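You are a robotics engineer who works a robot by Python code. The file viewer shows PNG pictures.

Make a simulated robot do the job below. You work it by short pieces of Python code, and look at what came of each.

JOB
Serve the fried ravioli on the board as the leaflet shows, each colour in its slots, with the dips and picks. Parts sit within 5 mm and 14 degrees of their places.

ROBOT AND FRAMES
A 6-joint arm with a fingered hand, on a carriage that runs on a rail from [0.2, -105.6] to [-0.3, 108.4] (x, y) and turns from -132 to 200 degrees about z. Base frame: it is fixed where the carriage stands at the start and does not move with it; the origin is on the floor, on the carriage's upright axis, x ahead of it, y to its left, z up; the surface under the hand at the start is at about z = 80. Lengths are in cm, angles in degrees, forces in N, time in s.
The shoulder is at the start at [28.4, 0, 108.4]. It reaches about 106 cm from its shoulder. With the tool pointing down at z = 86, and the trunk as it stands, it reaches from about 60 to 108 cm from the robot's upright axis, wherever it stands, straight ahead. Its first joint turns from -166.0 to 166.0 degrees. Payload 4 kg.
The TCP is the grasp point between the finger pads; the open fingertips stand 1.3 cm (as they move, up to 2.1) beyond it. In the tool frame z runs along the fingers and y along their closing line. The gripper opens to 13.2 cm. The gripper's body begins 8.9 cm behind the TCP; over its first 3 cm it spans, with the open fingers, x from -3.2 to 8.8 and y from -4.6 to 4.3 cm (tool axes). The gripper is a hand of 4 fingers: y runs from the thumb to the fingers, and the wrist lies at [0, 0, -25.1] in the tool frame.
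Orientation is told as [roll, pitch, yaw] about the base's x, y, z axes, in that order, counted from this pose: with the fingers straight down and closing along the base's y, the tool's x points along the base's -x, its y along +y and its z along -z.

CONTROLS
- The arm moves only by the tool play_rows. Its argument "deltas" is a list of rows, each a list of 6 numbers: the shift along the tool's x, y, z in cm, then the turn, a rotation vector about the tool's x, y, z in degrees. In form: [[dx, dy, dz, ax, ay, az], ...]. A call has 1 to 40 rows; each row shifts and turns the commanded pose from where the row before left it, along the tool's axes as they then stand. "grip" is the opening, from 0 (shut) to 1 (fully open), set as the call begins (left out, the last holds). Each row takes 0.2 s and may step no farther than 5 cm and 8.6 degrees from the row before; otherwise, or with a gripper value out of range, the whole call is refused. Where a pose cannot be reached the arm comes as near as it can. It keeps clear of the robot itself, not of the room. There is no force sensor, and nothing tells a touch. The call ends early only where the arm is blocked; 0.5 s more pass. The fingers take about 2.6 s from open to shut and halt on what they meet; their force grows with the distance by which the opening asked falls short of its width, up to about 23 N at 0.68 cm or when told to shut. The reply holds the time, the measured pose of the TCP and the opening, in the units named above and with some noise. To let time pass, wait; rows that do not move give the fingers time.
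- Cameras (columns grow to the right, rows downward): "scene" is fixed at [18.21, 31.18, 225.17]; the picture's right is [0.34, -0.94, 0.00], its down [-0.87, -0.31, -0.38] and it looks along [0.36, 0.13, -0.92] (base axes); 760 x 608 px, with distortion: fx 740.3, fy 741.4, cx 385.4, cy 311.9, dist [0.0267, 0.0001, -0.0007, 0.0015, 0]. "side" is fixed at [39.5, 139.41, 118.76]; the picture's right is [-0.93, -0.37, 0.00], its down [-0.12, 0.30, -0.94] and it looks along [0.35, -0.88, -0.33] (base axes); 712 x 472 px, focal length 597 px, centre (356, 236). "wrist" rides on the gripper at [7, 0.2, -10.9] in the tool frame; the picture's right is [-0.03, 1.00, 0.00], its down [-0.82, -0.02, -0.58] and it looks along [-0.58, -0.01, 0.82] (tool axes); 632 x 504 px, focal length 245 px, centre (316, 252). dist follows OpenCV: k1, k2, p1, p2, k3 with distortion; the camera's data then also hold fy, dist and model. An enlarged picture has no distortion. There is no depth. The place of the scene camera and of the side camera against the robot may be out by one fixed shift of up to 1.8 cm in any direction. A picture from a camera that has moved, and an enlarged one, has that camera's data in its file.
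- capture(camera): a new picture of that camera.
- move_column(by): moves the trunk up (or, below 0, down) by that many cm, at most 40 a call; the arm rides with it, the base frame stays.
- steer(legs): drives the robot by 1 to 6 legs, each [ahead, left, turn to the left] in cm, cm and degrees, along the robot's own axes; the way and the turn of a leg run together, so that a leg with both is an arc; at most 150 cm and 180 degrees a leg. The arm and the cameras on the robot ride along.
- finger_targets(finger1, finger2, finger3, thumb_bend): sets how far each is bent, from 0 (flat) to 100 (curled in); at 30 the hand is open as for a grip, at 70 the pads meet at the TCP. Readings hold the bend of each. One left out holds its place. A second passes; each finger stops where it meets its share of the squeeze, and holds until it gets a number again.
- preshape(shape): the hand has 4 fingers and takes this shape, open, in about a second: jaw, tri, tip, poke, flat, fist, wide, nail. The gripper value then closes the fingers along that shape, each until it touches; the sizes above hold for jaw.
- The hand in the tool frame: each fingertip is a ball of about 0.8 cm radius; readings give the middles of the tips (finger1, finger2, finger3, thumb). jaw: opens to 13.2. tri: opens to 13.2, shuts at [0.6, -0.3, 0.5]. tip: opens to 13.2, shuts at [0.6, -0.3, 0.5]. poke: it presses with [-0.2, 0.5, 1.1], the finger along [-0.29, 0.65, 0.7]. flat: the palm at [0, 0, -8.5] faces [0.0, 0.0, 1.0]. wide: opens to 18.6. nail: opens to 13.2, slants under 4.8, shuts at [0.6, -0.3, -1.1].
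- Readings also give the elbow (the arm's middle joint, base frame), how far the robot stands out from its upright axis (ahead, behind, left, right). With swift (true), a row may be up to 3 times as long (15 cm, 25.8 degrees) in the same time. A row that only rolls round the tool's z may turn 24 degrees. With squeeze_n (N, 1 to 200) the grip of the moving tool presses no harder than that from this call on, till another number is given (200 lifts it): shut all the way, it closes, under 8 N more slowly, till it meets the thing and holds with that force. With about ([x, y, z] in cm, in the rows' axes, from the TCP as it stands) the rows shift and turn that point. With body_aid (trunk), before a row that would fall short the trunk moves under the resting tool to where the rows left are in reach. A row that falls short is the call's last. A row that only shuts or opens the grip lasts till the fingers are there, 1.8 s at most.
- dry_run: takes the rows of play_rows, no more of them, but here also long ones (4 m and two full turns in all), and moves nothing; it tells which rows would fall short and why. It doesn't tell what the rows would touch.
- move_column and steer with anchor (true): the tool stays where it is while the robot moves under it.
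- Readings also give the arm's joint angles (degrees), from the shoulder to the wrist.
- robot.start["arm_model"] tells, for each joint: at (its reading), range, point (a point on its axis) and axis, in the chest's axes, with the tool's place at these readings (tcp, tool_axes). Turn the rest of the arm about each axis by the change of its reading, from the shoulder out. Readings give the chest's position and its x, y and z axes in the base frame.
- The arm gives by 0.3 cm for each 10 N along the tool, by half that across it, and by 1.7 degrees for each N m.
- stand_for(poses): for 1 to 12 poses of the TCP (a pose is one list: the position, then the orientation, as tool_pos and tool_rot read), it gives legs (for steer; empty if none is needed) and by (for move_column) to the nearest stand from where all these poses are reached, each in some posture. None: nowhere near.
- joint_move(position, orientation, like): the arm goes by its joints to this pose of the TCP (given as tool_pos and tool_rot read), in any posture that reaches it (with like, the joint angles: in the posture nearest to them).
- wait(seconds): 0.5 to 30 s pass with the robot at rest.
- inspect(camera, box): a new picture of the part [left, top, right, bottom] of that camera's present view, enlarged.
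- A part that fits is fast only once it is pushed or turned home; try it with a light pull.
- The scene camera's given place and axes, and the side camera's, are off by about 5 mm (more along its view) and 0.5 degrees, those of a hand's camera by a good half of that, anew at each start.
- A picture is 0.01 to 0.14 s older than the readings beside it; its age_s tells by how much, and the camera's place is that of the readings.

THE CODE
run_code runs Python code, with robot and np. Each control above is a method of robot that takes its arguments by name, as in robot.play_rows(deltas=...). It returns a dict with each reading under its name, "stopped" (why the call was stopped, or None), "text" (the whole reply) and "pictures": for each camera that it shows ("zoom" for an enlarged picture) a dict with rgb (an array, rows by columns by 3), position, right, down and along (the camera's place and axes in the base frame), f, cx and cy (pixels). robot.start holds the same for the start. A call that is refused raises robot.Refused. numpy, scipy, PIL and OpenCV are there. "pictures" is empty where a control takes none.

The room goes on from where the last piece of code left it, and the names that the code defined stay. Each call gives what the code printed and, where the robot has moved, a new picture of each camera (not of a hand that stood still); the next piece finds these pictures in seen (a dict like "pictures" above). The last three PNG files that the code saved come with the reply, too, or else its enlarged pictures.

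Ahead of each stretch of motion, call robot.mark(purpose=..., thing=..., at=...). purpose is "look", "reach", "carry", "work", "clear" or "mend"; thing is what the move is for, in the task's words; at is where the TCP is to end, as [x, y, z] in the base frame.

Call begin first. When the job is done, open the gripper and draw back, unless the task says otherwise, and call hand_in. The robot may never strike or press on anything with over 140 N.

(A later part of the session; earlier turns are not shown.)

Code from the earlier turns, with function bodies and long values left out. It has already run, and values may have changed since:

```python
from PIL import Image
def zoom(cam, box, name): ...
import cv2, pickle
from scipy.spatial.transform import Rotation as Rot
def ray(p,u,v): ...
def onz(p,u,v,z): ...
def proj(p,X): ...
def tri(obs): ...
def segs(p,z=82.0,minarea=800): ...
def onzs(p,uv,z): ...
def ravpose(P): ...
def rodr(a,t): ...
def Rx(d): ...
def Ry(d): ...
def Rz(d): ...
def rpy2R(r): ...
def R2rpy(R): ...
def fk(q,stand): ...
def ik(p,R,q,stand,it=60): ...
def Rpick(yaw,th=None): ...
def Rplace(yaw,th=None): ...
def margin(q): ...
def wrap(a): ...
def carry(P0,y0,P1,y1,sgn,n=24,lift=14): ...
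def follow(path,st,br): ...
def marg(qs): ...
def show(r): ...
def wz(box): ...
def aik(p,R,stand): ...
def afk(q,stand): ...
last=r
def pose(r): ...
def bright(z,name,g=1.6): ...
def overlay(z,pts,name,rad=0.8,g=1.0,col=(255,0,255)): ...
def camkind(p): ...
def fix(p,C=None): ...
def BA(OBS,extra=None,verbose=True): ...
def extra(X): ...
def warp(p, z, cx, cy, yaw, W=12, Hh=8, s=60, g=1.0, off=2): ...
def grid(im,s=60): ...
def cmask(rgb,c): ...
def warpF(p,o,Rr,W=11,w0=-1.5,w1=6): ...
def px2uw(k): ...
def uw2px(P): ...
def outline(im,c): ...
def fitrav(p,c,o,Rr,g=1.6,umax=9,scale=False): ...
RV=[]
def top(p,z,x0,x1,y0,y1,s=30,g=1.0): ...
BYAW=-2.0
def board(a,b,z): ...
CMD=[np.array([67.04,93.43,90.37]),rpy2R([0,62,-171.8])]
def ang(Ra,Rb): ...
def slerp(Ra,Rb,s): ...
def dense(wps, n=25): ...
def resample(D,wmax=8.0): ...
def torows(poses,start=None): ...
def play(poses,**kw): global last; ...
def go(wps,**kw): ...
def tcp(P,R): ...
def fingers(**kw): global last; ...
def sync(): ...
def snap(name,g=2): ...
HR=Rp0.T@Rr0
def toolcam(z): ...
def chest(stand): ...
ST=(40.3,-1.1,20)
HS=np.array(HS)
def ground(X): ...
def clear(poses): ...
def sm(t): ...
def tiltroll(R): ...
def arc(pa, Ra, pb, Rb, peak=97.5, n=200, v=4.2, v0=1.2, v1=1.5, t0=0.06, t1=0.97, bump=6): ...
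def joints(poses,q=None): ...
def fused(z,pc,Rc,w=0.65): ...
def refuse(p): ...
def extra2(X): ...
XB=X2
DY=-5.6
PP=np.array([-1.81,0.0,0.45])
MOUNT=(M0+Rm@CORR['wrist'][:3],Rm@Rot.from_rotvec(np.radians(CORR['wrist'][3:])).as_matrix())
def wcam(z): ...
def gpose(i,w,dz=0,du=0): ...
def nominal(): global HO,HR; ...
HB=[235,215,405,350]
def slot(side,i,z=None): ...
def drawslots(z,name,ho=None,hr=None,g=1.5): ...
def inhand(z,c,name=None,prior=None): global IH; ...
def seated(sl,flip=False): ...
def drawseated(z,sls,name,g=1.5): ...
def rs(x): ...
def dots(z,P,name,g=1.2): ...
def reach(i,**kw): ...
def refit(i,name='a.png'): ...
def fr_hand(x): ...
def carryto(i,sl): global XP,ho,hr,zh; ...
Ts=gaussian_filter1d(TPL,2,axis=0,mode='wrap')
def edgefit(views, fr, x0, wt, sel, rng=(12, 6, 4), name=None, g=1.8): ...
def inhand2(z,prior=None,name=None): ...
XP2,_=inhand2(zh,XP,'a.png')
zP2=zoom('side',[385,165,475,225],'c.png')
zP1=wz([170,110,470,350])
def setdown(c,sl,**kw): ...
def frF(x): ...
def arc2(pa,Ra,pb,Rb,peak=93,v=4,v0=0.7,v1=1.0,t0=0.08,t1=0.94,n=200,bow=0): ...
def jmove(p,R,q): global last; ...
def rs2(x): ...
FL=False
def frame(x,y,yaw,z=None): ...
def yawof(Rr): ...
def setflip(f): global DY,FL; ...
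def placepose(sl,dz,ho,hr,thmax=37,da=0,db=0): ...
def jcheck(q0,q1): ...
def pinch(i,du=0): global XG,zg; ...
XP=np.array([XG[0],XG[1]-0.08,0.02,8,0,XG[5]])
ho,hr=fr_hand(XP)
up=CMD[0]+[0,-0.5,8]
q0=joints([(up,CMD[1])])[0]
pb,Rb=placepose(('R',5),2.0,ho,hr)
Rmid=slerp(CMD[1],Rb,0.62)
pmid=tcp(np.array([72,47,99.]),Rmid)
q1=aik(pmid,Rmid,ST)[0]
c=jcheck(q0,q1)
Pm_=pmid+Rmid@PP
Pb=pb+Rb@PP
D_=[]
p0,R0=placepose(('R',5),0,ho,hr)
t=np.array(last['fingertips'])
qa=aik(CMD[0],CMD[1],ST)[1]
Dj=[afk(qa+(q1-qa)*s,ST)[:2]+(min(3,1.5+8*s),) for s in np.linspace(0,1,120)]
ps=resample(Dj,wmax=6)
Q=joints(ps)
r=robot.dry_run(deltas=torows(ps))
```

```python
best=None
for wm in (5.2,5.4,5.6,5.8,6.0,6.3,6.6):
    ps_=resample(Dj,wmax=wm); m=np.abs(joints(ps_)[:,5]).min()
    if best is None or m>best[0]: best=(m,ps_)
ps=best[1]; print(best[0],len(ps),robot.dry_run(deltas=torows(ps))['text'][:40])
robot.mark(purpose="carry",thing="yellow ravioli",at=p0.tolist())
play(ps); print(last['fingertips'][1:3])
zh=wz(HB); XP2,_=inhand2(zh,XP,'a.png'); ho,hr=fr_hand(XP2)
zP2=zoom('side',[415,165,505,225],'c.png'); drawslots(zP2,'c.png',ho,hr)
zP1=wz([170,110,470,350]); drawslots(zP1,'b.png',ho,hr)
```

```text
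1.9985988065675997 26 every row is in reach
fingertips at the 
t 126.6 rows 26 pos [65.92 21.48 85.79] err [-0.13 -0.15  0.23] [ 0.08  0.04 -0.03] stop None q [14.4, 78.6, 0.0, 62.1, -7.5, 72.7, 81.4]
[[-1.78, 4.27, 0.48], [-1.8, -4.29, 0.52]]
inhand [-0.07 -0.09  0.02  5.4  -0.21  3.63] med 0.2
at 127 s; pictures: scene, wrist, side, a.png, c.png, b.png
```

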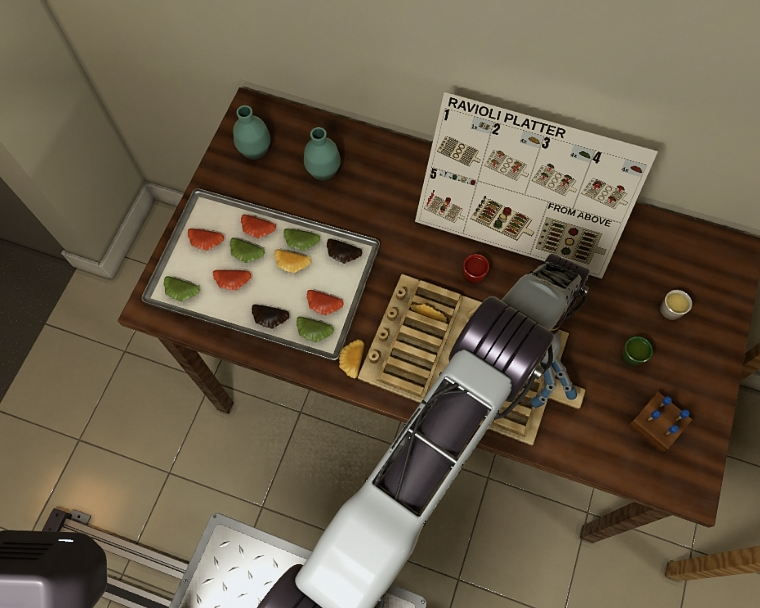

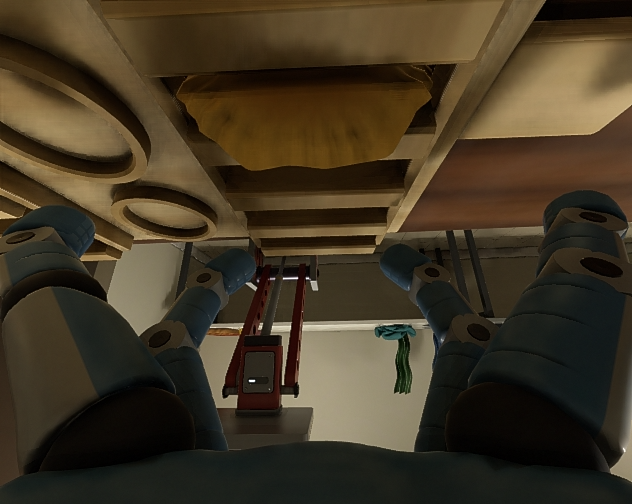

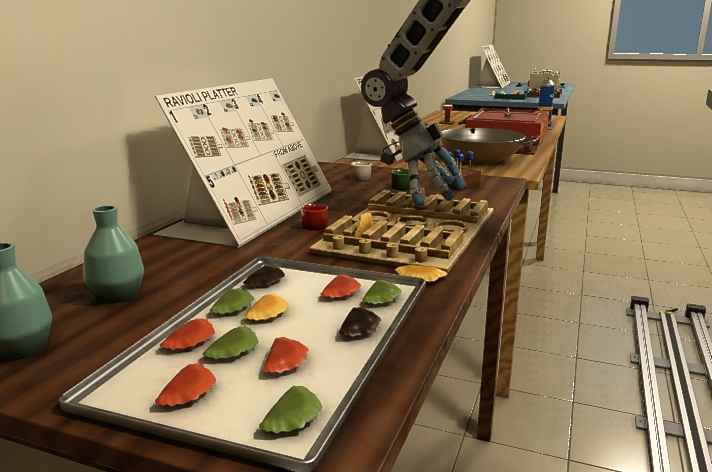

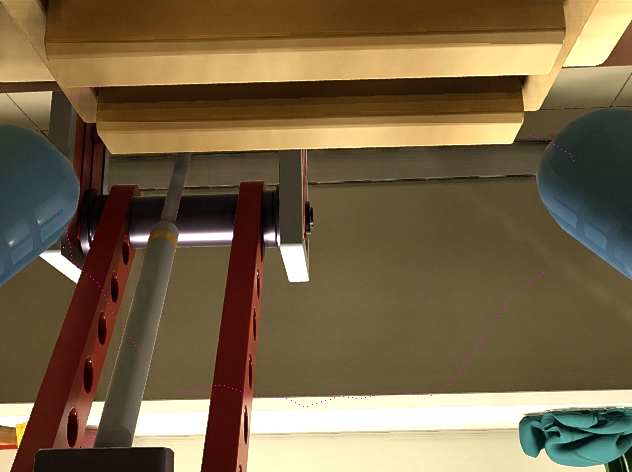

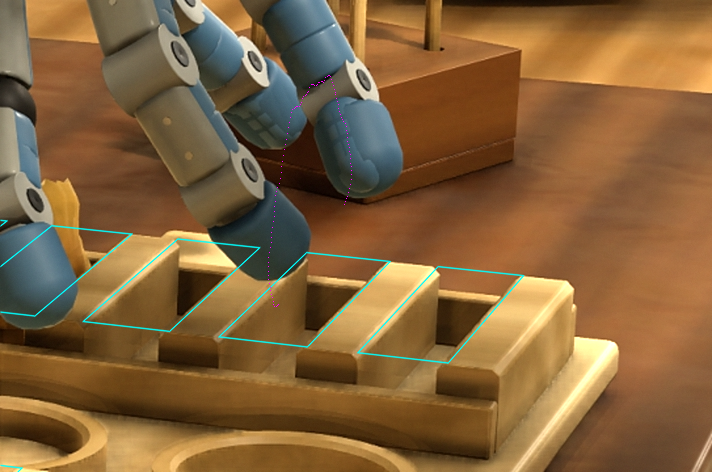

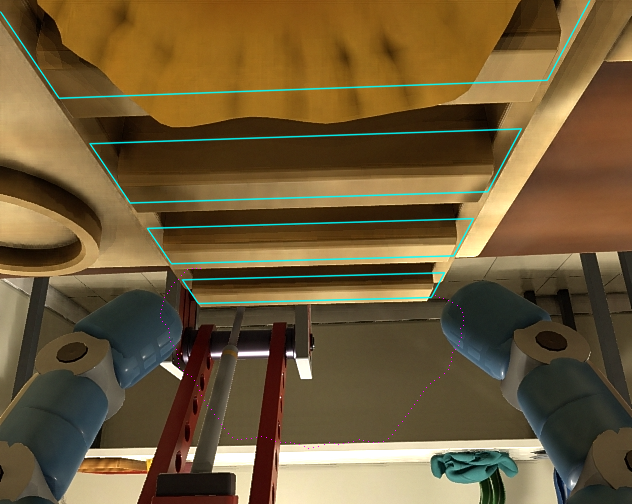

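```python
zT6=zoom('scene',[315,325,395,389],'a.png'); zS7=zoom('side',[380,245,465,301],'b.png')
zTray4=robot.inspect(camera='scene',box=[150,195,375,375])['pictures']['zoom']
zT7=robot.inspect(camera='scene',box=[260,260,460,420])['pictures']['zoom']
Image.fromarray(grid(top(fix(zT7),81.3,50,80,40,75,s=26),26)).save('c.png')
zR3=wcam(wz([150,30,470,286]))
```

```text
at 127 s; pictures: a.png, b.png, c.png
```

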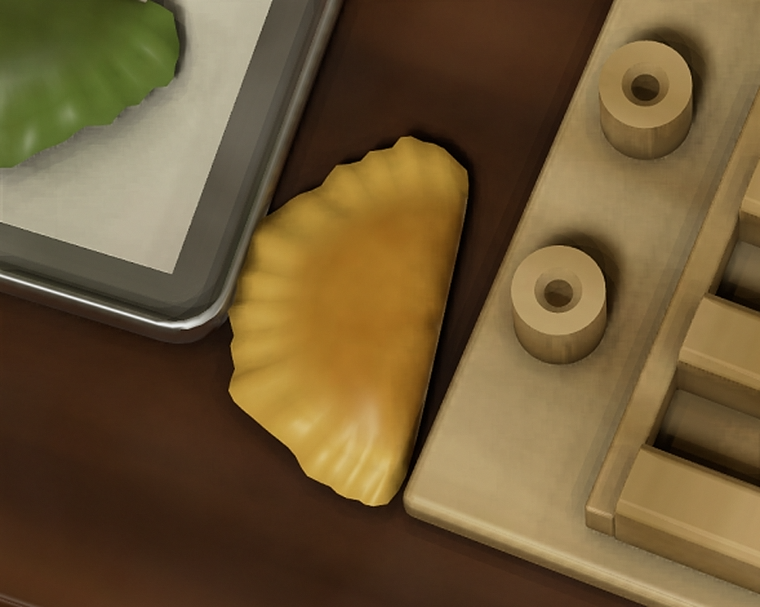

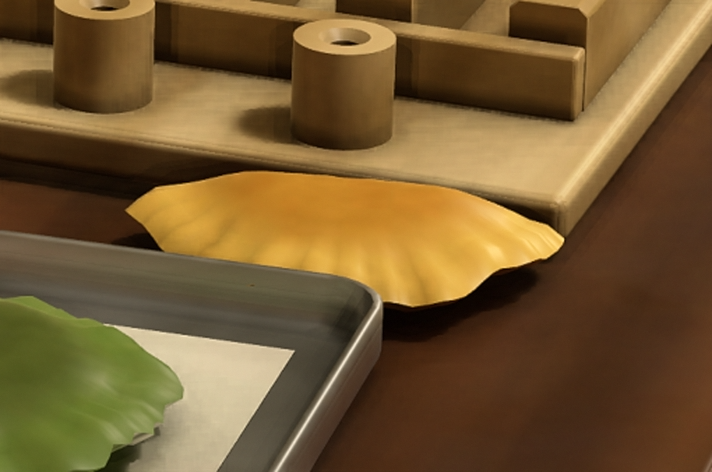

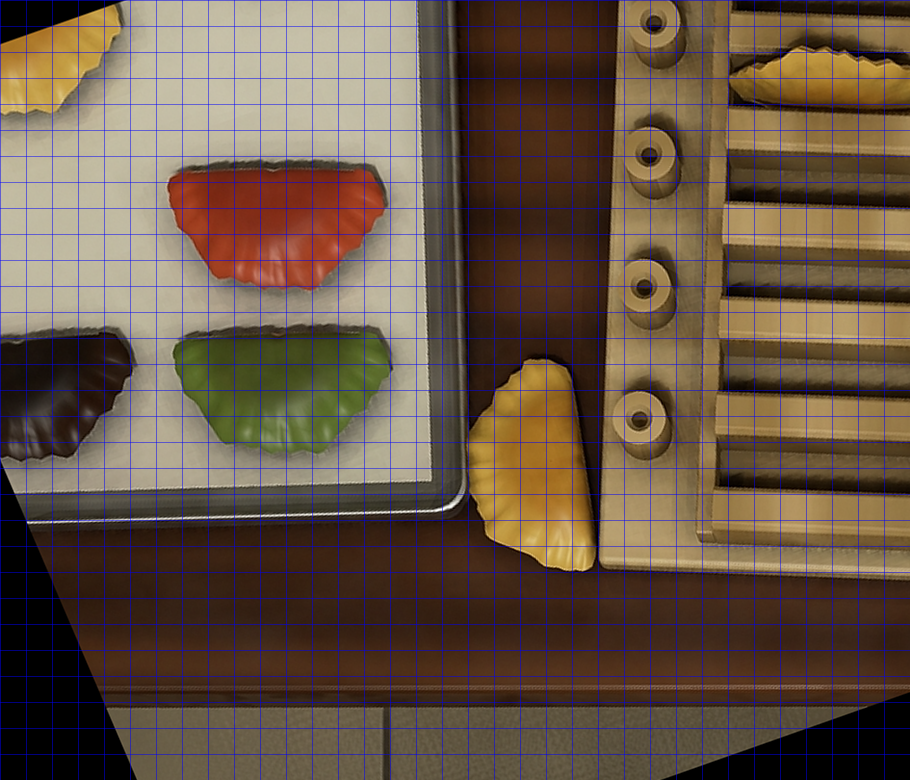

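```python
def drift(poses,q0,hr_,dt=0.2):
    Q=np.vstack([q0,joints(poses,q0)]); tot=np.zeros(3); out=[]; spin=0
    for a,b in zip(Q[:-1],Q[1:]):
        m=(a+b)/2; d=(b-a)/dt; e=0.05
        f=lambda q:(lambda r:r[0]+r[1]@PP)(afk(q,ST))
        acc=(f(m+e*d)-2*f(m)+f(m-e*d))/e**2; R=afk(m,ST)[1]
        w1=Rot.from_matrix(afk(m+e*d,ST)[1]@R.T).as_rotvec()/e; w0=Rot.from_matrix(R@afk(m-e*d,ST)[1].T).as_rotvec()/e
        spin+=-((R@hr_)[:,0]@(w1-w0))/e*dt
        tot=tot-(R@hr_).T@acc*dt; out.append(np.r_[tot/100,np.degrees(spin)/100])
    return np.array(out)
setflip(False)
def Pk(x,y,yaw,dz,th): R=Rpick(yaw,th); return tcp(np.array([x,y,81.65+dz]),R),R
def Pl(sl,dz,th): R=Rplace(-2,th); return tcp(slot(*sl,84.2+dz),R),R
a=Pk(71,94,5.5,6,61); b=Pl(('L',2),3,35); p1=resample(arc(*a,*b,v0=2.5,t0=0)); print('1 fell',drift(p1,aik(*a,ST)[1],HR)[[3,7,11,15,-1]])
a=Pk(78.4,64.5,-8.6,3,61); b=Pl(('L',2),2,30); p2=resample(arc(*a,*b,v0=2,t0=0.02,peak=96.5),wmax=7); print('2 ok',drift(p2,aik(*a,ST)[1],HR)[[3,7,11,15,-1]])
a=Pk(71.8,74.4,0,0,64); b=Pl(('R',3),2,36); p3=resample(arc(*a,*b,v0=0.7,v1=1,t0=0.08,t1=.94,peak=97),wmax=7); print('3 ok',drift(p3,aik(*a,ST)[1],HR)[[3,7,11,15,19,23,-1]])
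print('4 fell',drift(ps,qa,HR)[[3,7,11,15,19,-1]])
```

```text
1 fell [[ 0.01 -0.03  0.   -0.01]
 [-0.   -0.05 -0.   -0.01]
 [-0.02 -0.06 -0.02  0.01]
 [-0.04 -0.07 -0.04  0.05]
 [-0.07 -0.08 -0.1   0.11]]
2 ok [[ 0.01 -0.02  0.    0.01]
 [ 0.01 -0.02  0.    0.02]
 [ 0.01 -0.02 -0.    0.04]
 [ 0.   -0.02 -0.01  0.06]
 [-0.02 -0.03 -0.04  0.11]]
3 ok [[ 0.02 -0.03  0.01 -0.  ]
 [ 0.01 -0.05  0.   -0.  ]
 [-0.01 -0.06 -0.01  0.01]
 [-0.02 -0.07 -0.02  0.03]
 [-0.04 -0.08 -0.04  0.07]
 [-0.06 -0.1  -0.05  0.08]
 [-0.09 -0.11 -0.1   0.1 ]]
4 fell [[ 0.04 -0.06 -0.04  0.01]
 [ 0.1  -0.14 -0.05  0.01]
 [ 0.13 -0.18 -0.05  0.01]
 [ 0.12 -0.21 -0.04  0.01]
 [ 0.11 -0.23 -0.01  0.01]
 [ 0.11 -0.23  0.03  0.01]]
at 127 s; pictures: none, as the robot has not moved
```

```python
obs={'c2':[(fix(zT6),230,390),(fix(zS7),415,307)],'fM':[(fix(zT6),467,172),(fix(zS7),156,187)],'tM':[(fix(zT6),409,137),(fix(zS7),125,210)],'fP':[(fix(zT6),400,490),(fix(zS7),548,226)],'tP':[(fix(zT6),372,505),(fix(zS7),564,243)]}
for k,o_ in obs.items(): print(k,tri(o_))
zc_=zoom('side',[435,255,470,278],'b.png')
WP=0.85; ZP=81.56
def setflip(f):
    global FL,DY; FL=f; DY=3.4 if f else -3.4; nominal()
setflip(True)
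for zz_ in (81.2,81.35):
    ZR=zz_; o,Rr,inf=fitrav(fix(zT6),'yellow',*frame(62.2,52.5,-82)); print(o,yawof(Rr),inf['med'])
Image.fromarray(inf['im']).save('a.png')
```

```text
c2 (array([59.82, 56.38, 80.84]), [0.22, 0.22])
fM (array([65.95, 53.22, 81.17]), [0.09, 0.09])
tM (array([66.19, 54.66, 81.24]), [0.01, 0.01])
fP (array([58.61, 52.09, 81.07]), [0.04, 0.04])
tP (array([58.16, 52.55, 80.96]), [0.01, 0.01])
[62.28 52.52 81.2 ] -82.15271012765349 0.026000342144307444
[62.24 52.5  81.35] -82.20475912696175 0.023105516578355193
at 127 s; pictures: b.png, a.png
```

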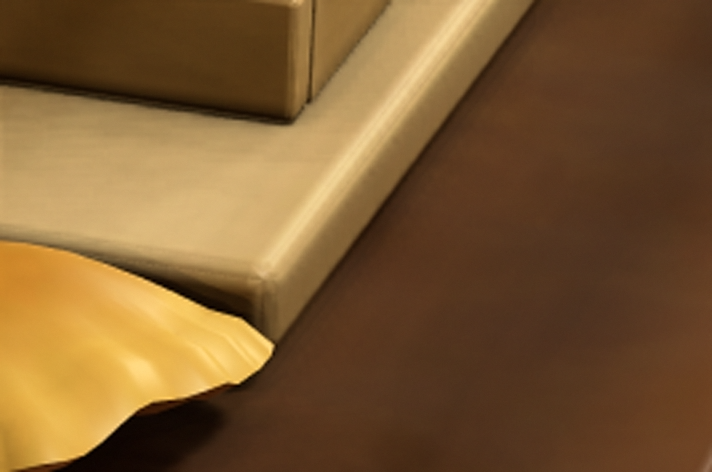

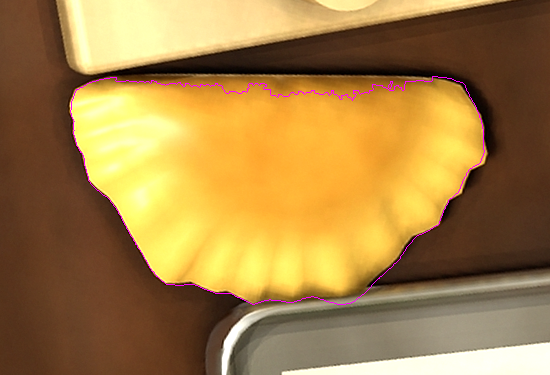

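```python
nrm=Rz(BYAW)[:,0]
for uv in [(400,195),(300,310),(500,42)]:
    o_,d_=ray(fix(zc_),*uv); t=((XB['bNL']-0.08*nrm-o_)@nrm)/(d_@nrm); print(o_+t*d_)
ZR=81.08; ZP=81.10; nominal()
o,Rr,inf=fitrav(fix(zT6),'yellow',*frame(62.2,52.5,-82)); RV[7][1:]=[o[0],o[1],yawof(Rr)]; print(RV[7])
pg,Rg=gpose(7,WP); pa,Ra=gpose(7,WP+0.9,2.5); print(aik(pg,Rg,ST))
ps=resample(arc2(CMD[0],CMD[1],pa,Ra,peak=96,v0=1.5,v1=1.2,t0=0.08,t1=0.92)); Q=joints(ps); print(clear(ps).round(1)); print(Q.round()[::3])
print((HS[:,:3]@Rg.T+pg-np.outer(HS[:,3],[0,0,1])).round(1))
XP=np.array([-0.1,-0.08,0.0,4,0,0]); ho,hr=fr_hand(XP); pb,Rb=placepose(('L',6),2,ho,hr,33)
pc=resample(arc2(pg,Rg,pb,Rb,peak=92,v=1.8,v0=0.6,v1=0.7,t0=0.1,t1=0.93),wmax=4); Q=joints(pc,aik(pg,Rg,ST)[0]); print(len(pc),clear(pc).round(1)); print(Q.round()[::4]); print(drift(pc,Q[0],hr)[::6])
```

```text
[58.17 46.55 80.39]
[58.31 50.59 80.63]
[58.02 42.3  80.62]
['yellow', np.float64(62.31708271596244), np.float64(52.545558522722175), np.float64(-82.17184846492154)]
[array([ -39.5 ,   84.23,    0.  ,   79.68,  -57.17,   72.09, -105.02]), array([-39.5 ,  84.23,   0.  ,  79.68, 122.83, -72.09,  74.98])]
[0.8 4.  5.6 6.5 7.1 7.4 7.5 7.6 7.5 7.5 7.3 7.  6.7 6.1 6.4 4.3 5.1 2.4 0.9]
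[[ 15.  76.   0.  64.  -8.  73.  81.]
 [ 10.  60.   0.  86.  -9.  55. 100.]
 [  0.  51.   0. 103. -24.  36. 138.]
 [-13.  49.   0. 112. -53.  34. 193.]
 [-27.  55.   0. 109. -63.  49. 230.]
 [-38.  69.   0.  94. -58.  68. 250.]
 [-40.  81.   0.  82. -56.  73. 254.]]
[[57.5 52.7 80.3]
 [66.9 54.5 80.3]
 [55.8 54.4 81.2]
 [67.7 56.8 81.2]
 [55.4 57.4 82.6]
 [67.  59.7 82.6]
 [51.9 51.8 84.5]
 [72.3 55.9 84.5]
 [52.7 53.8 85.2]
 [70.8 57.4 85.2]
 [54.8 56.4 86.2]
 [67.9 59.  86.2]
 [57.3 59.9 88.3]
 [56.9 62.  83.8]
 [64.2 61.3 88.3]
 [63.8 63.4 83.8]
 [60.7 59.9 93. ]
 [59.9 64.9 83.2]
 [59.5 67.1 84.3]
 [59.1 68.9 86.6]
 [57.9 75.1 86.9]]
34 [-0.7  0.9  2.7  4.4  1.5  2.4  3.2  3.8  4.3  4.8  5.2  5.5  5.8  6.   6.2  6.3  3.6  3.7  3.7  3.7  3.8  3.8  3.8  3.8  3.7  3.7  3.6  3.4  3.3  3.   2.5
  1.5 -0.  -0.9]
[[ -40.   83.    0.   81.  -57.   72. -105.]
 [ -38.   72.    0.   92.  -59.   67. -110.]
 [ -34.   63.    0.  102.  -61.   54. -122.]
 [ -28.   57.    0.  107.  -59.   43. -138.]
 [ -22.   54.    0.  108.  -49.   34. -164.]
 [ -16.   54.    0.  106.  -30.   32. -199.]
 [ -10.   56.    0.  101.  -11.   37. -231.]
 [  -6.   61.    0.   92.   -1.   48. -254.]
 [  -3.   70.    0.   82.    3.   58. -268.]]
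[[ 0.    0.    0.    0.  ]
 [-0.03  0.   -0.   -0.  ]
 [-0.04 -0.01  0.01 -0.03]
 [-0.01 -0.01  0.03 -0.09]
 [ 0.02 -0.03  0.04 -0.11]
 [ 0.04 -0.04  0.04 -0.12]]
at 127 s; pictures: none, as the robot has not moved
```

```python
def arcj(pa,Ra,qa,pb,Rb,qb,peak=93,v=4,v0=0.7,v1=1.0,t0=0.08,t1=0.94,n=160,side=np.zeros(3)):
    Pa=pa+Ra@PP; Pb=pb+Rb@PP; out=[]; c1=(peak*8-Pa[2]-Pb[2])/6; q=qa.copy()
    for t in np.linspace(0,1,n):
        s=sm((t-t0)/(t1-t0)); P=Pa+(Pb-Pa)*s+side*np.sin(np.pi*s); P[2]=(1-t)**3*Pa[2]+3*t*(1-t)*c1+t**3*Pb[2]
        qq=qa+(qb-qa)*s; q[4]=qq[4]; q[6]=qq[6]; pitch=qq[1]+qq[3]
        def f(x):
            q2=q.copy(); q2[[0,1,3]]=x; q2[5]=qq[5]+(pitch-x[1]-x[2])*np.cos(np.radians(qq[4])); p,R=afk(q2,ST)[:2]; return p+R@PP-P,q2,R
        x=q[[0,1,3]].copy()
        for _ in range(8):
            e=f(x)[0]
            if np.linalg.norm(e)<1e-4: break
            J=np.array([(f(x+d)[0]-e)/0.01 for d in np.eye(3)*0.01]).T; x=x-np.linalg.solve(J,e)
        _,q,R=f(x)
        out.append((P-R@PP,R,min(v,v0+0.6*np.linalg.norm(P-Pa),v1+0.6*np.linalg.norm(P-Pb))))
    return out
def straddle(D,wm):
    c=[(np.abs(joints(p_,QS)[:,5]).min(),k,p_) for k,p_ in enumerate(resample(D,wmax=w) for w in wm)]
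    return max(c,key=lambda r:r[0])[2]
QS=aik(CMD[0],CMD[1],ST)[0]
ps=straddle(arcj(CMD[0],CMD[1],QS,pa,Ra,aik(pa,Ra,ST)[1],peak=95,v0=1.5,v1=1.2,t0=0.08,t1=0.92),(6,6.5,7,7.5,8)); Q=joints(ps); print(clear(ps).round(1)); print(Q.round()[:,4:].T)
print(robot.dry_run(deltas=torows(ps))['text'])
QS=aik(pg,Rg,ST)[1]
pc=straddle(arcj(pg,Rg,QS,pb,Rb,aik(pb,Rb,ST)[0],peak=92,v=1.8,v0=0.6,v1=0.7,t0=0.1,t1=0.93,side=np.array([5.,0,0])),(3.6,3.8,4)); Q=joints(pc,QS); print(len(pc),clear(pc).round(1)); print(Q.round()[:,4:].T); print(drift(pc,QS,hr)[::6])
```

```text
[0.9 3.8 4.8 5.4 5.8 6.2 6.6 6.9 7.2 7.4 7.5 7.4 7.1 6.5 5.7 4.8 3.4 5.2 2.4 0.9]
[[ -8.  -4.   1.   7.  12.  19.  25.  33.  42.  53.  64.  75.  85.  95. 103. 111. 118. 123. 124. 124.]
 [ 73.  69.  62.  54.  45.  36.  26.  16.   6.  -4. -14. -23. -31. -40. -48. -56. -64. -72. -73. -73.]
 [ 81.  81.  81.  81.  80.  80.  80.  79.  79.  78.  78.  77.  76.  76.  75.  75.  75.  74.  74.  74.]]
every row is in reach
fingertips at the last pose, as now bent (base frame): [[52.1, 52.3, 87.6], [58.0, 53.4, 83.6], [66.3, 55.1, 83.6], [72.0, 56.3, 87.7]]
41 [-0.7  1.   2.8  4.4  0.7  1.4  1.9  2.4  2.7  3.1  3.3  3.6  3.8  3.9  4.1  4.2  4.2  4.3  4.3  4.3  4.3  4.3  4.2  4.2  4.1  4.   4.   3.9  3.8  3.7  3.6
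  3.5  3.3  3.2  3.   2.8  2.6  2.2  1.5 -0.  -0.9]
[[123. 123. 123. 120. 118. 115. 112. 108. 105. 102.  98.  94.  90.  86.  82.  78.  74.  70.  66.  62.  58.  54.  50.  46.  42.  39.  35.  32.  29.  26.  23.
   20.  18.  15.  13.  10.   8.   6.   3.   3.   3.]
 [-72. -72. -72. -69. -65. -62. -58. -55. -51. -48. -44. -41. -37. -33. -30. -26. -22. -18. -15. -11.  -7.  -3.   1.   5.   9.  13.  17.  21.  25.  29.  33.
   36.  40.  43.  47.  50.  53.  55.  58.  58.  58.]
 [ 75.  75.  75.  75.  76.  76.  77.  77.  78.  78.  79.  79.  80.  80.  81.  81.  82.  83.  83.  84.  84.  85.  86.  86.  87.  87.  88.  88.  89.  89.  89.
   90.  90.  91.  91.  91.  92.  92.  92.  92.  92.]]
[[-0.    0.   -0.    0.  ]
 [-0.05 -0.01 -0.    0.02]
 [-0.1  -0.05 -0.01  0.03]
 [-0.15 -0.08 -0.    0.03]
 [-0.22 -0.1   0.01  0.03]
 [-0.28 -0.12  0.03  0.02]
 [-0.31 -0.13  0.04  0.01]]
at 127 s; pictures: scene, wrist, side
```

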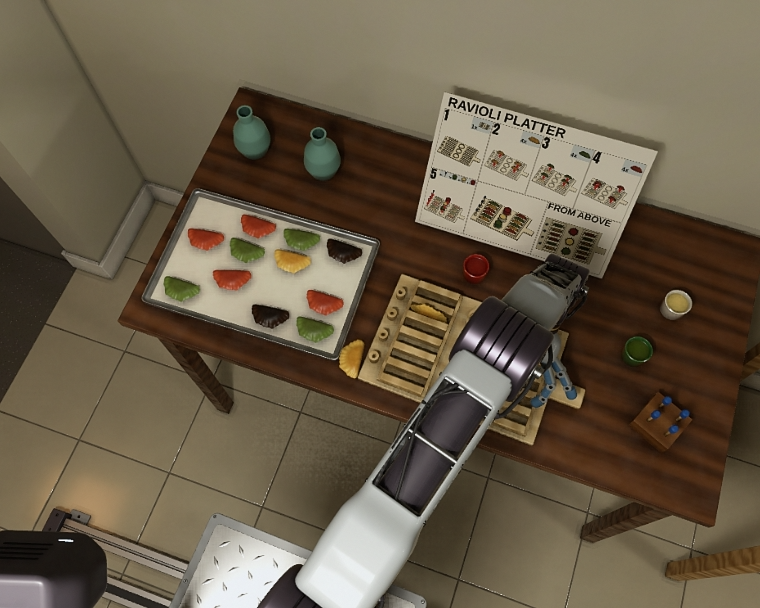

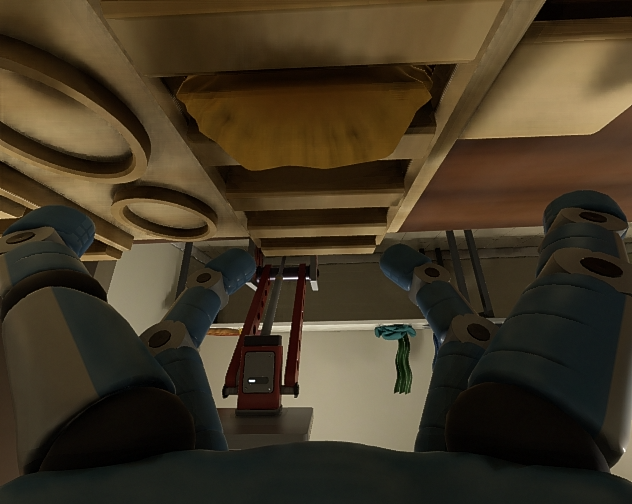

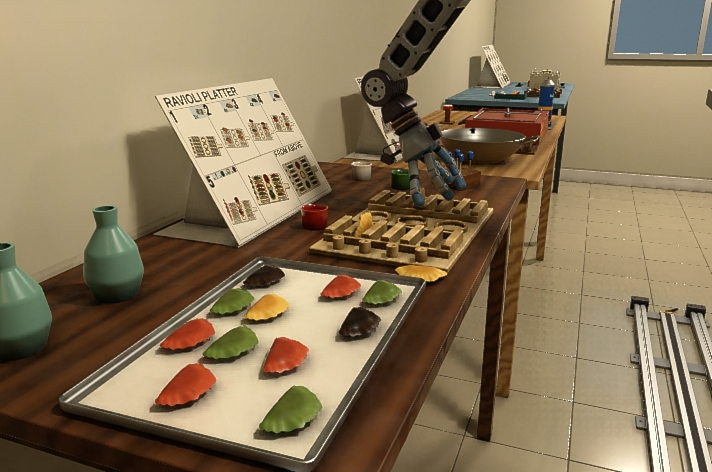

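```python
ZR=81.2; ZP=81.4; nominal()
pa,Ra=gpose(7,WP+0.9,2.3); QS=aik(CMD[0],CMD[1],ST)[0]
ps=straddle(arcj(CMD[0],CMD[1],QS,pa,Ra,aik(pa,Ra,ST)[1],peak=95,v0=1.5,v1=1.2,t0=0.08,t1=0.92),(6,6.5,7,7.5,8))
robot.mark(purpose="mend",thing="fallen yellow ravioli",at=gpose(7,WP)[0].tolist())
fingers(finger2=44.6,finger3=44.6)
play(ps,squeeze_n=10)
z2=wz([225,195,415,346]); z2c=wcam(z2); bright(z2,'a.png',1.8)
zS8=zoom('side',[380,245,465,301],'b.png'); zT8=zoom('scene',[315,325,395,389],'c.png')
```

```text
bend [2.0, 44.0, 45.0, 0.0] tips [[-1.77, 5.12, 0.49], [-1.81, -4.92, 0.5]] None
t 132.0 rows 20 pos [62.   53.84 85.42] err [-0.15 -0.06 -0.1 ] [-0.07 -0.15 -0.06] stop None q [-40.7, 80.9, 0.0, 82.3, 123.8, -72.8, 74.7]
at 132 s; pictures: scene, wrist, side, a.png, b.png, c.png
```

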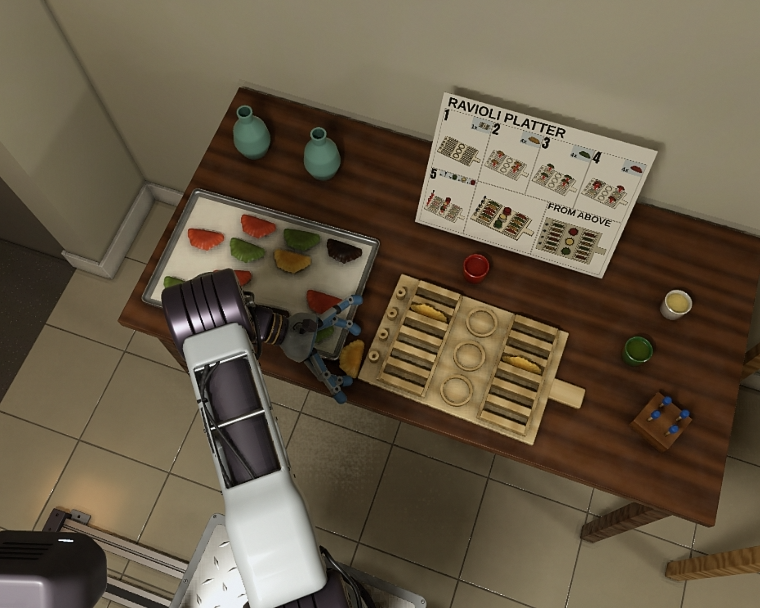

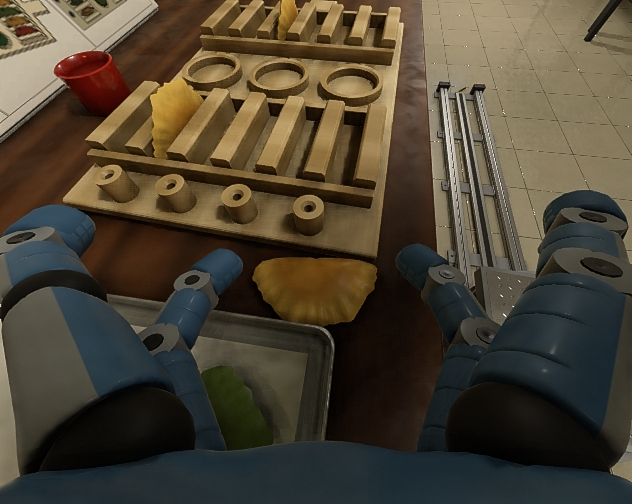

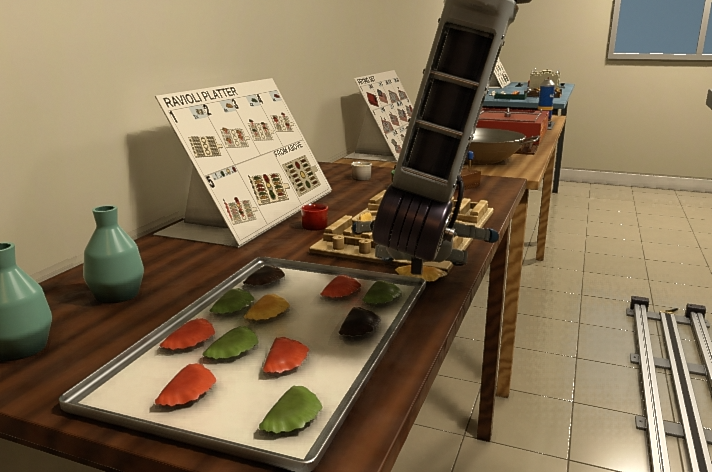

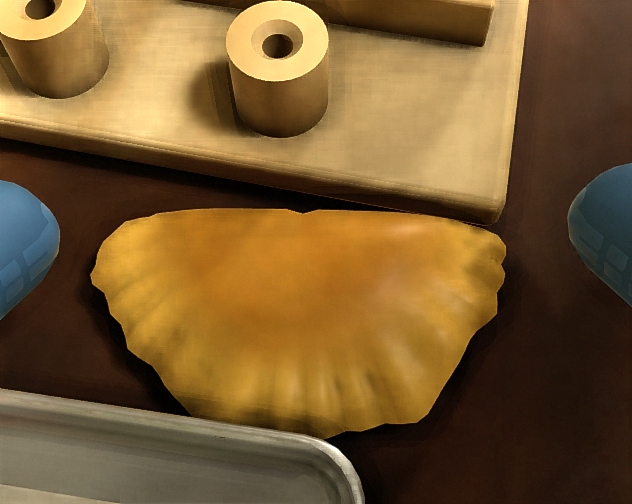

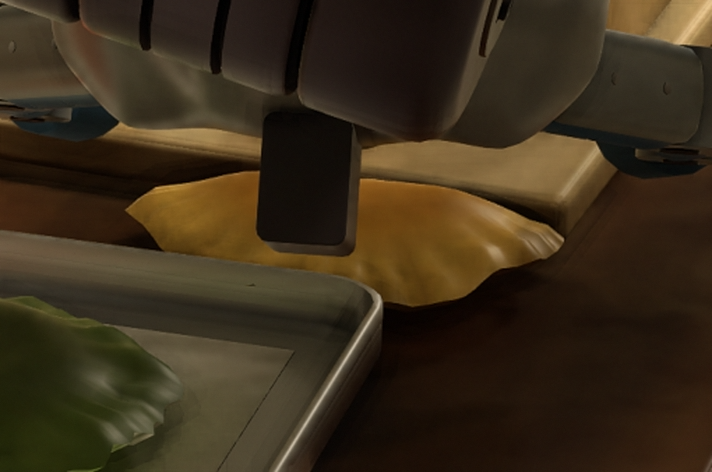

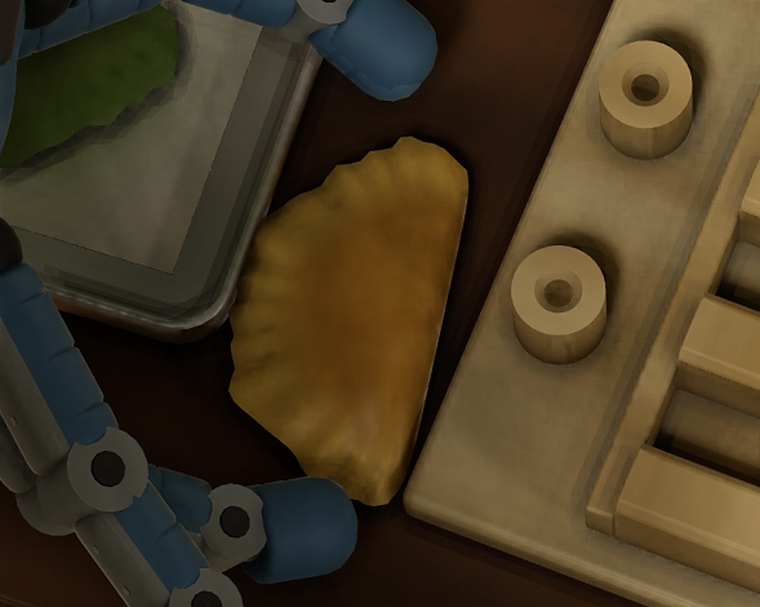

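```python
T6,S7=fix(zT6),fix(zS7)
obs={'c2':[(T6,230,390),(z2c,419,422)],'c2s':[(z2c,419,422),(S7,440,304)],'tM':[(T6,409,137),(S7,125,210),(z2c,90,276)],'fM':[(T6,467,172),(S7,156,187),(z2c,124,222)],'tP':[(T6,372,505),(S7,564,243),(z2c,506,250)],'k':[(T6,303,473),(z2c,497,314),(S7,497,270)],'h1':[(T6,558,292),(z2c,278,41),(S7,344,36)],'notch':[(T6,443,318),(z2c,302,213)]}
for k,o_ in obs.items(): print(k,tri(o_))
nl=Rz(BYAW)[:,1]
for uv in [(100,157),(300,194),(480,222)]:
    o_,d_=ray(z2c,*uv); t=((XB['bNL']+0.08*nl-o_)@nl)/(d_@nl); print('board bottom',o_+t*d_)
zL2=wz([120,65,230,175]); bright(zL2,'a.png',1.2)
zR3b=wz([255,0,325,56]); bright(zR3b,'b.png',1.2)
zE_=wz([320,205,400,269]); bright(zE_,'c.png',2.5)
```

```text
c2 (array([59.66, 56.42, 80.54]), [0.04, 0.04])
c2s (array([59.6 , 56.56, 81.08]), [0.07, 0.07])
tM (array([66.25, 54.77, 81.24]), [0.13, 0.09, 0.2])
fM (array([66.  , 53.38, 81.13]), [0.2, 0.12, 0.24])
tP (array([58.21, 52.64, 80.88]), [0.07, 0.12, 0.16])
k (array([58.6 , 54.26, 80.95]), [0.24, 0.19, 0.41])
h1 (array([63.27, 50.17, 83.52]), [0.11, 0.19, 0.13])
notch (array([62.61, 52.61, 80.82]), [0.05, 0.05])
board bottom [67.51 51.6  80.04]
board bottom [62.78 51.76 80.01]
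board bottom [58.8  51.9  80.23]
at 132 s; pictures: a.png, b.png, c.png
```

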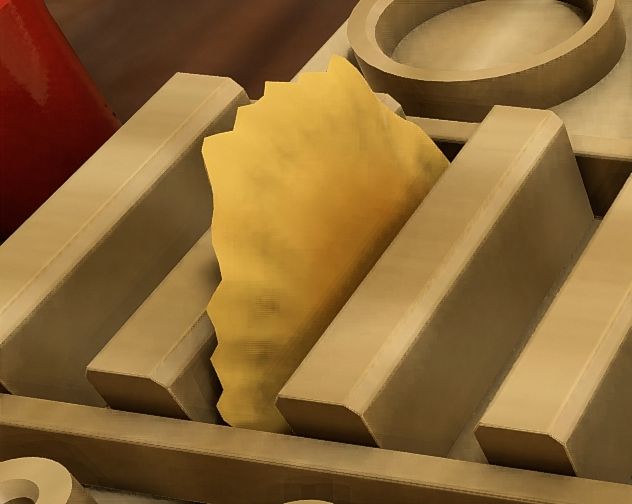

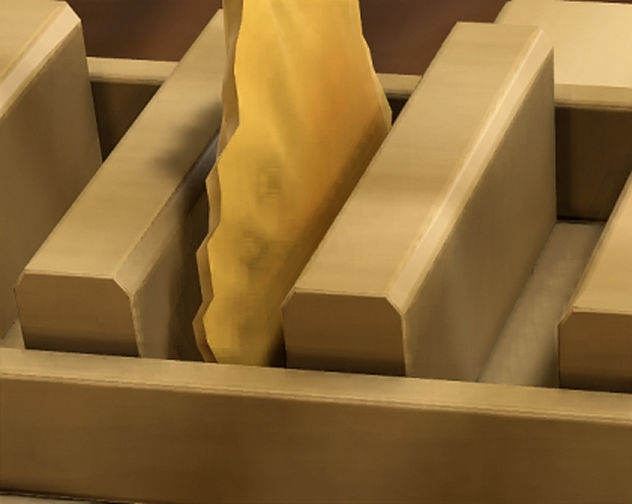

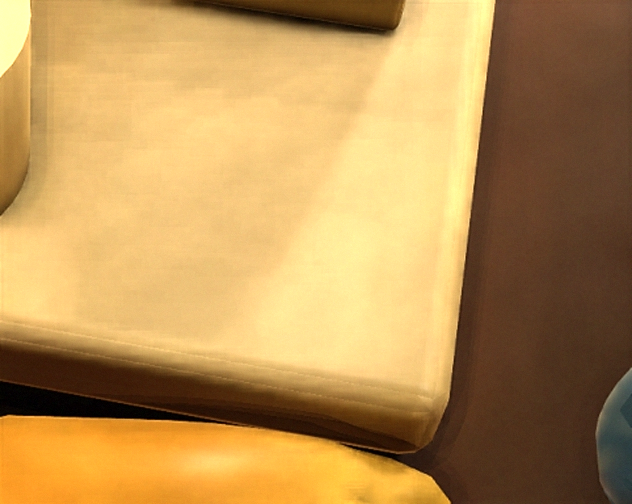

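```python
def ccam(z):
    q=dict(z); p,R=CMD; q['position']=p+R@MOUNT[0]; q['right'],q['down'],q['along']=(R@MOUNT[1]).T; return q
ZR=81.12; ZP=81.25; nominal()
def edgepose(q,i,name=None,sel=None):
    def fr(x): return frame(RV[i][1]+x[0],RV[i][2]+x[1],RV[i][3]+x[2])
    x,med=edgefit([q],fr,np.zeros(3),np.array([1,1,.05]),((Ts[:,1]>0.45)|(abs(Ts[:,0])>3.4)) if sel is None else sel,rng=(16,8,4),name=name)
    return np.array(RV[i][1:])+x,med
e,med=edgepose(ccam(z2),7,'a.png',sel=((Ts[:,1]>0.45)&(Ts[:,1]<4.2))|((Ts[:,1]<0.45)&(abs(Ts[:,0])>3.4))); print(e,med,RV[7])
assert np.linalg.norm(e[:2]-RV[7][1:3])<0.5
RV[7][1:]=list(e)
robot.mark(purpose="mend",thing="fallen yellow ravioli",at=gpose(7,WP)[0].tolist())
go([gpose(7,WP+0.1,0.7)+(0.8,),gpose(7,WP,0)+(0.35,)],squeeze_n=7); print(last['fingertips'][1:3])
zg=wz(HB); XG,med=inhand2(zg,np.array([0,0,0,0,0,0.]),'b.png')
zS8=zoom('side',[415,250,470,286],'c.png'); bright(zS8,'c.png',2)
```

```text
[ 62.5   52.79 -81.99] 0.662492104439919 ['yellow', np.float64(62.31708271596244), np.float64(52.545558522722175), np.float64(-82.17184846492154)]
t 133.4 rows 5 pos [62.52 53.26 83.07] err [ 0.06  0.01 -0.  ] [ 0.13 -0.15 -0.25] stop None q [-40.0, 84.1, 0.0, 79.5, 122.9, -72.2, 74.9]
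[[-1.77, 5.12, 0.49], [-1.85, -4.97, 0.49]]
inhand [ 0.12 -0.03  0.04 -2.82 -0.23 -0.11] med 0.73
at 133 s; pictures: scene, wrist, side, a.png, b.png, c.png
```

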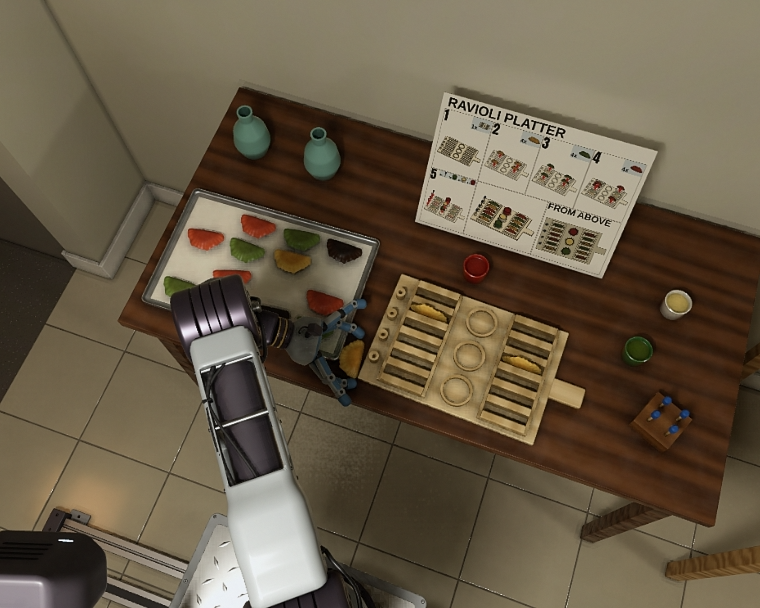

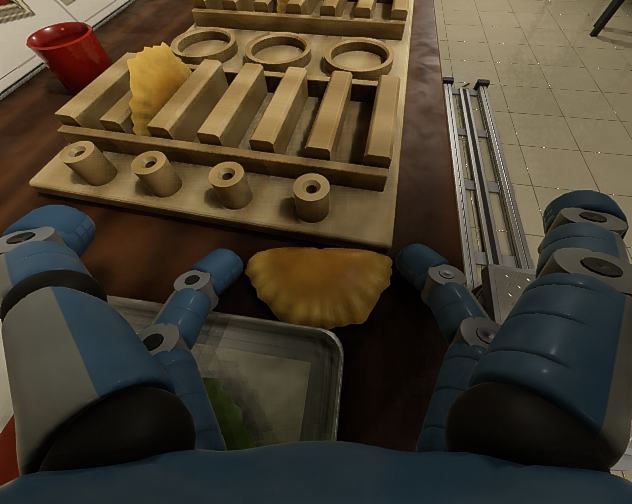

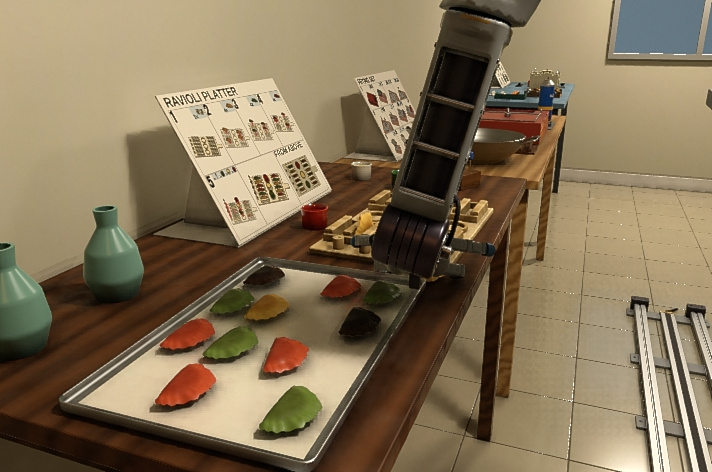

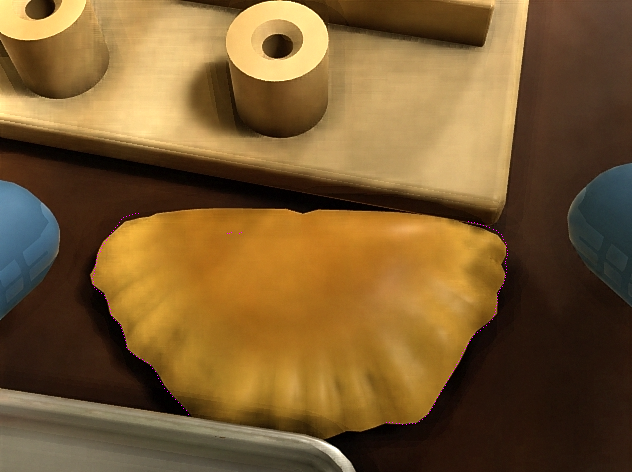

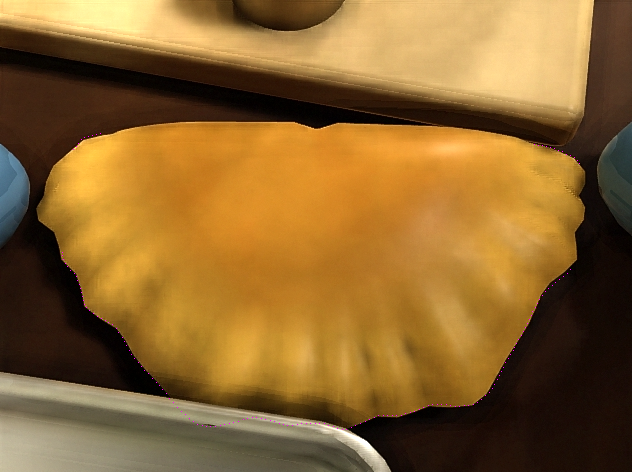

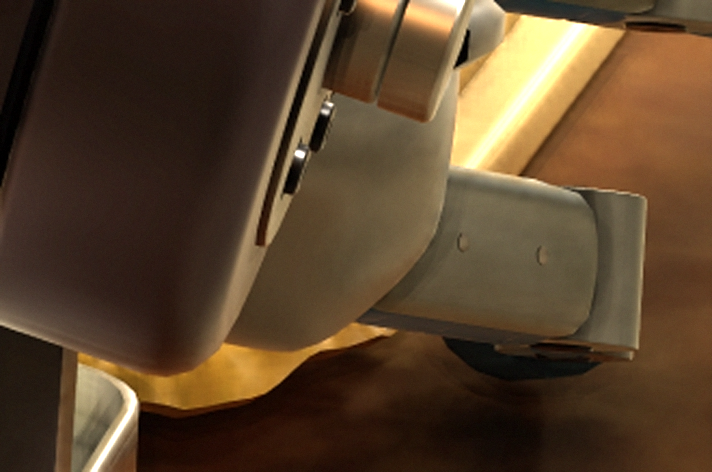

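```python
def fshots(): return [wz([170,235,250,299])['rgb'],wz([390,235,470,299])['rgb'],wz([270,150,350,214])['rgb']]
def shift(a,b,box):
    x0,y0,x1,y1=box; A_=cv2.cvtColor(a,cv2.COLOR_RGB2GRAY).astype(np.float32); B_=cv2.cvtColor(b,cv2.COLOR_RGB2GRAY).astype(np.float32)
    m=cv2.matchTemplate(B_[y0-40:y1+40,x0-40:x1+40],A_[y0:y1,x0:x1],cv2.TM_CCOEFF_NORMED); _,v,_,l=cv2.minMaxLoc(m); return l[0]-40,l[1]-40,round(v,2)
f0=fshots()
go([gpose(7,WP,-0.2)+(0.1,)]); print(last['fingertips'][1:3])
f1=fshots()
print(shift(f0[0],f1[0],(100,290,260,430)),shift(f0[1],f1[1],(360,240,540,390)),shift(f0[2],f1[2],(200,180,480,420)))
Image.fromarray(np.clip(np.vstack([np.hstack(f0[:2]),np.hstack(f1[:2])])*2.0,0,255).astype(np.uint8)).resize((948,756)).save('a.png')
```

```text
t 134.2 rows 2 pos [62.43 53.25 82.98] err [-0.03  0.    0.11] [ 0.14 -0.2  -0.26] stop None q [-40.0, 84.1, 0.0, 79.6, 122.9, -72.1, 75.1]
[[-1.77, 5.12, 0.49], [-1.76, -5.15, 0.5]]
(-6, -2, 0.99) (0, 0, 1.0) (-13, -9, 0.99)
at 134 s; pictures: scene, wrist, side, a.png
```

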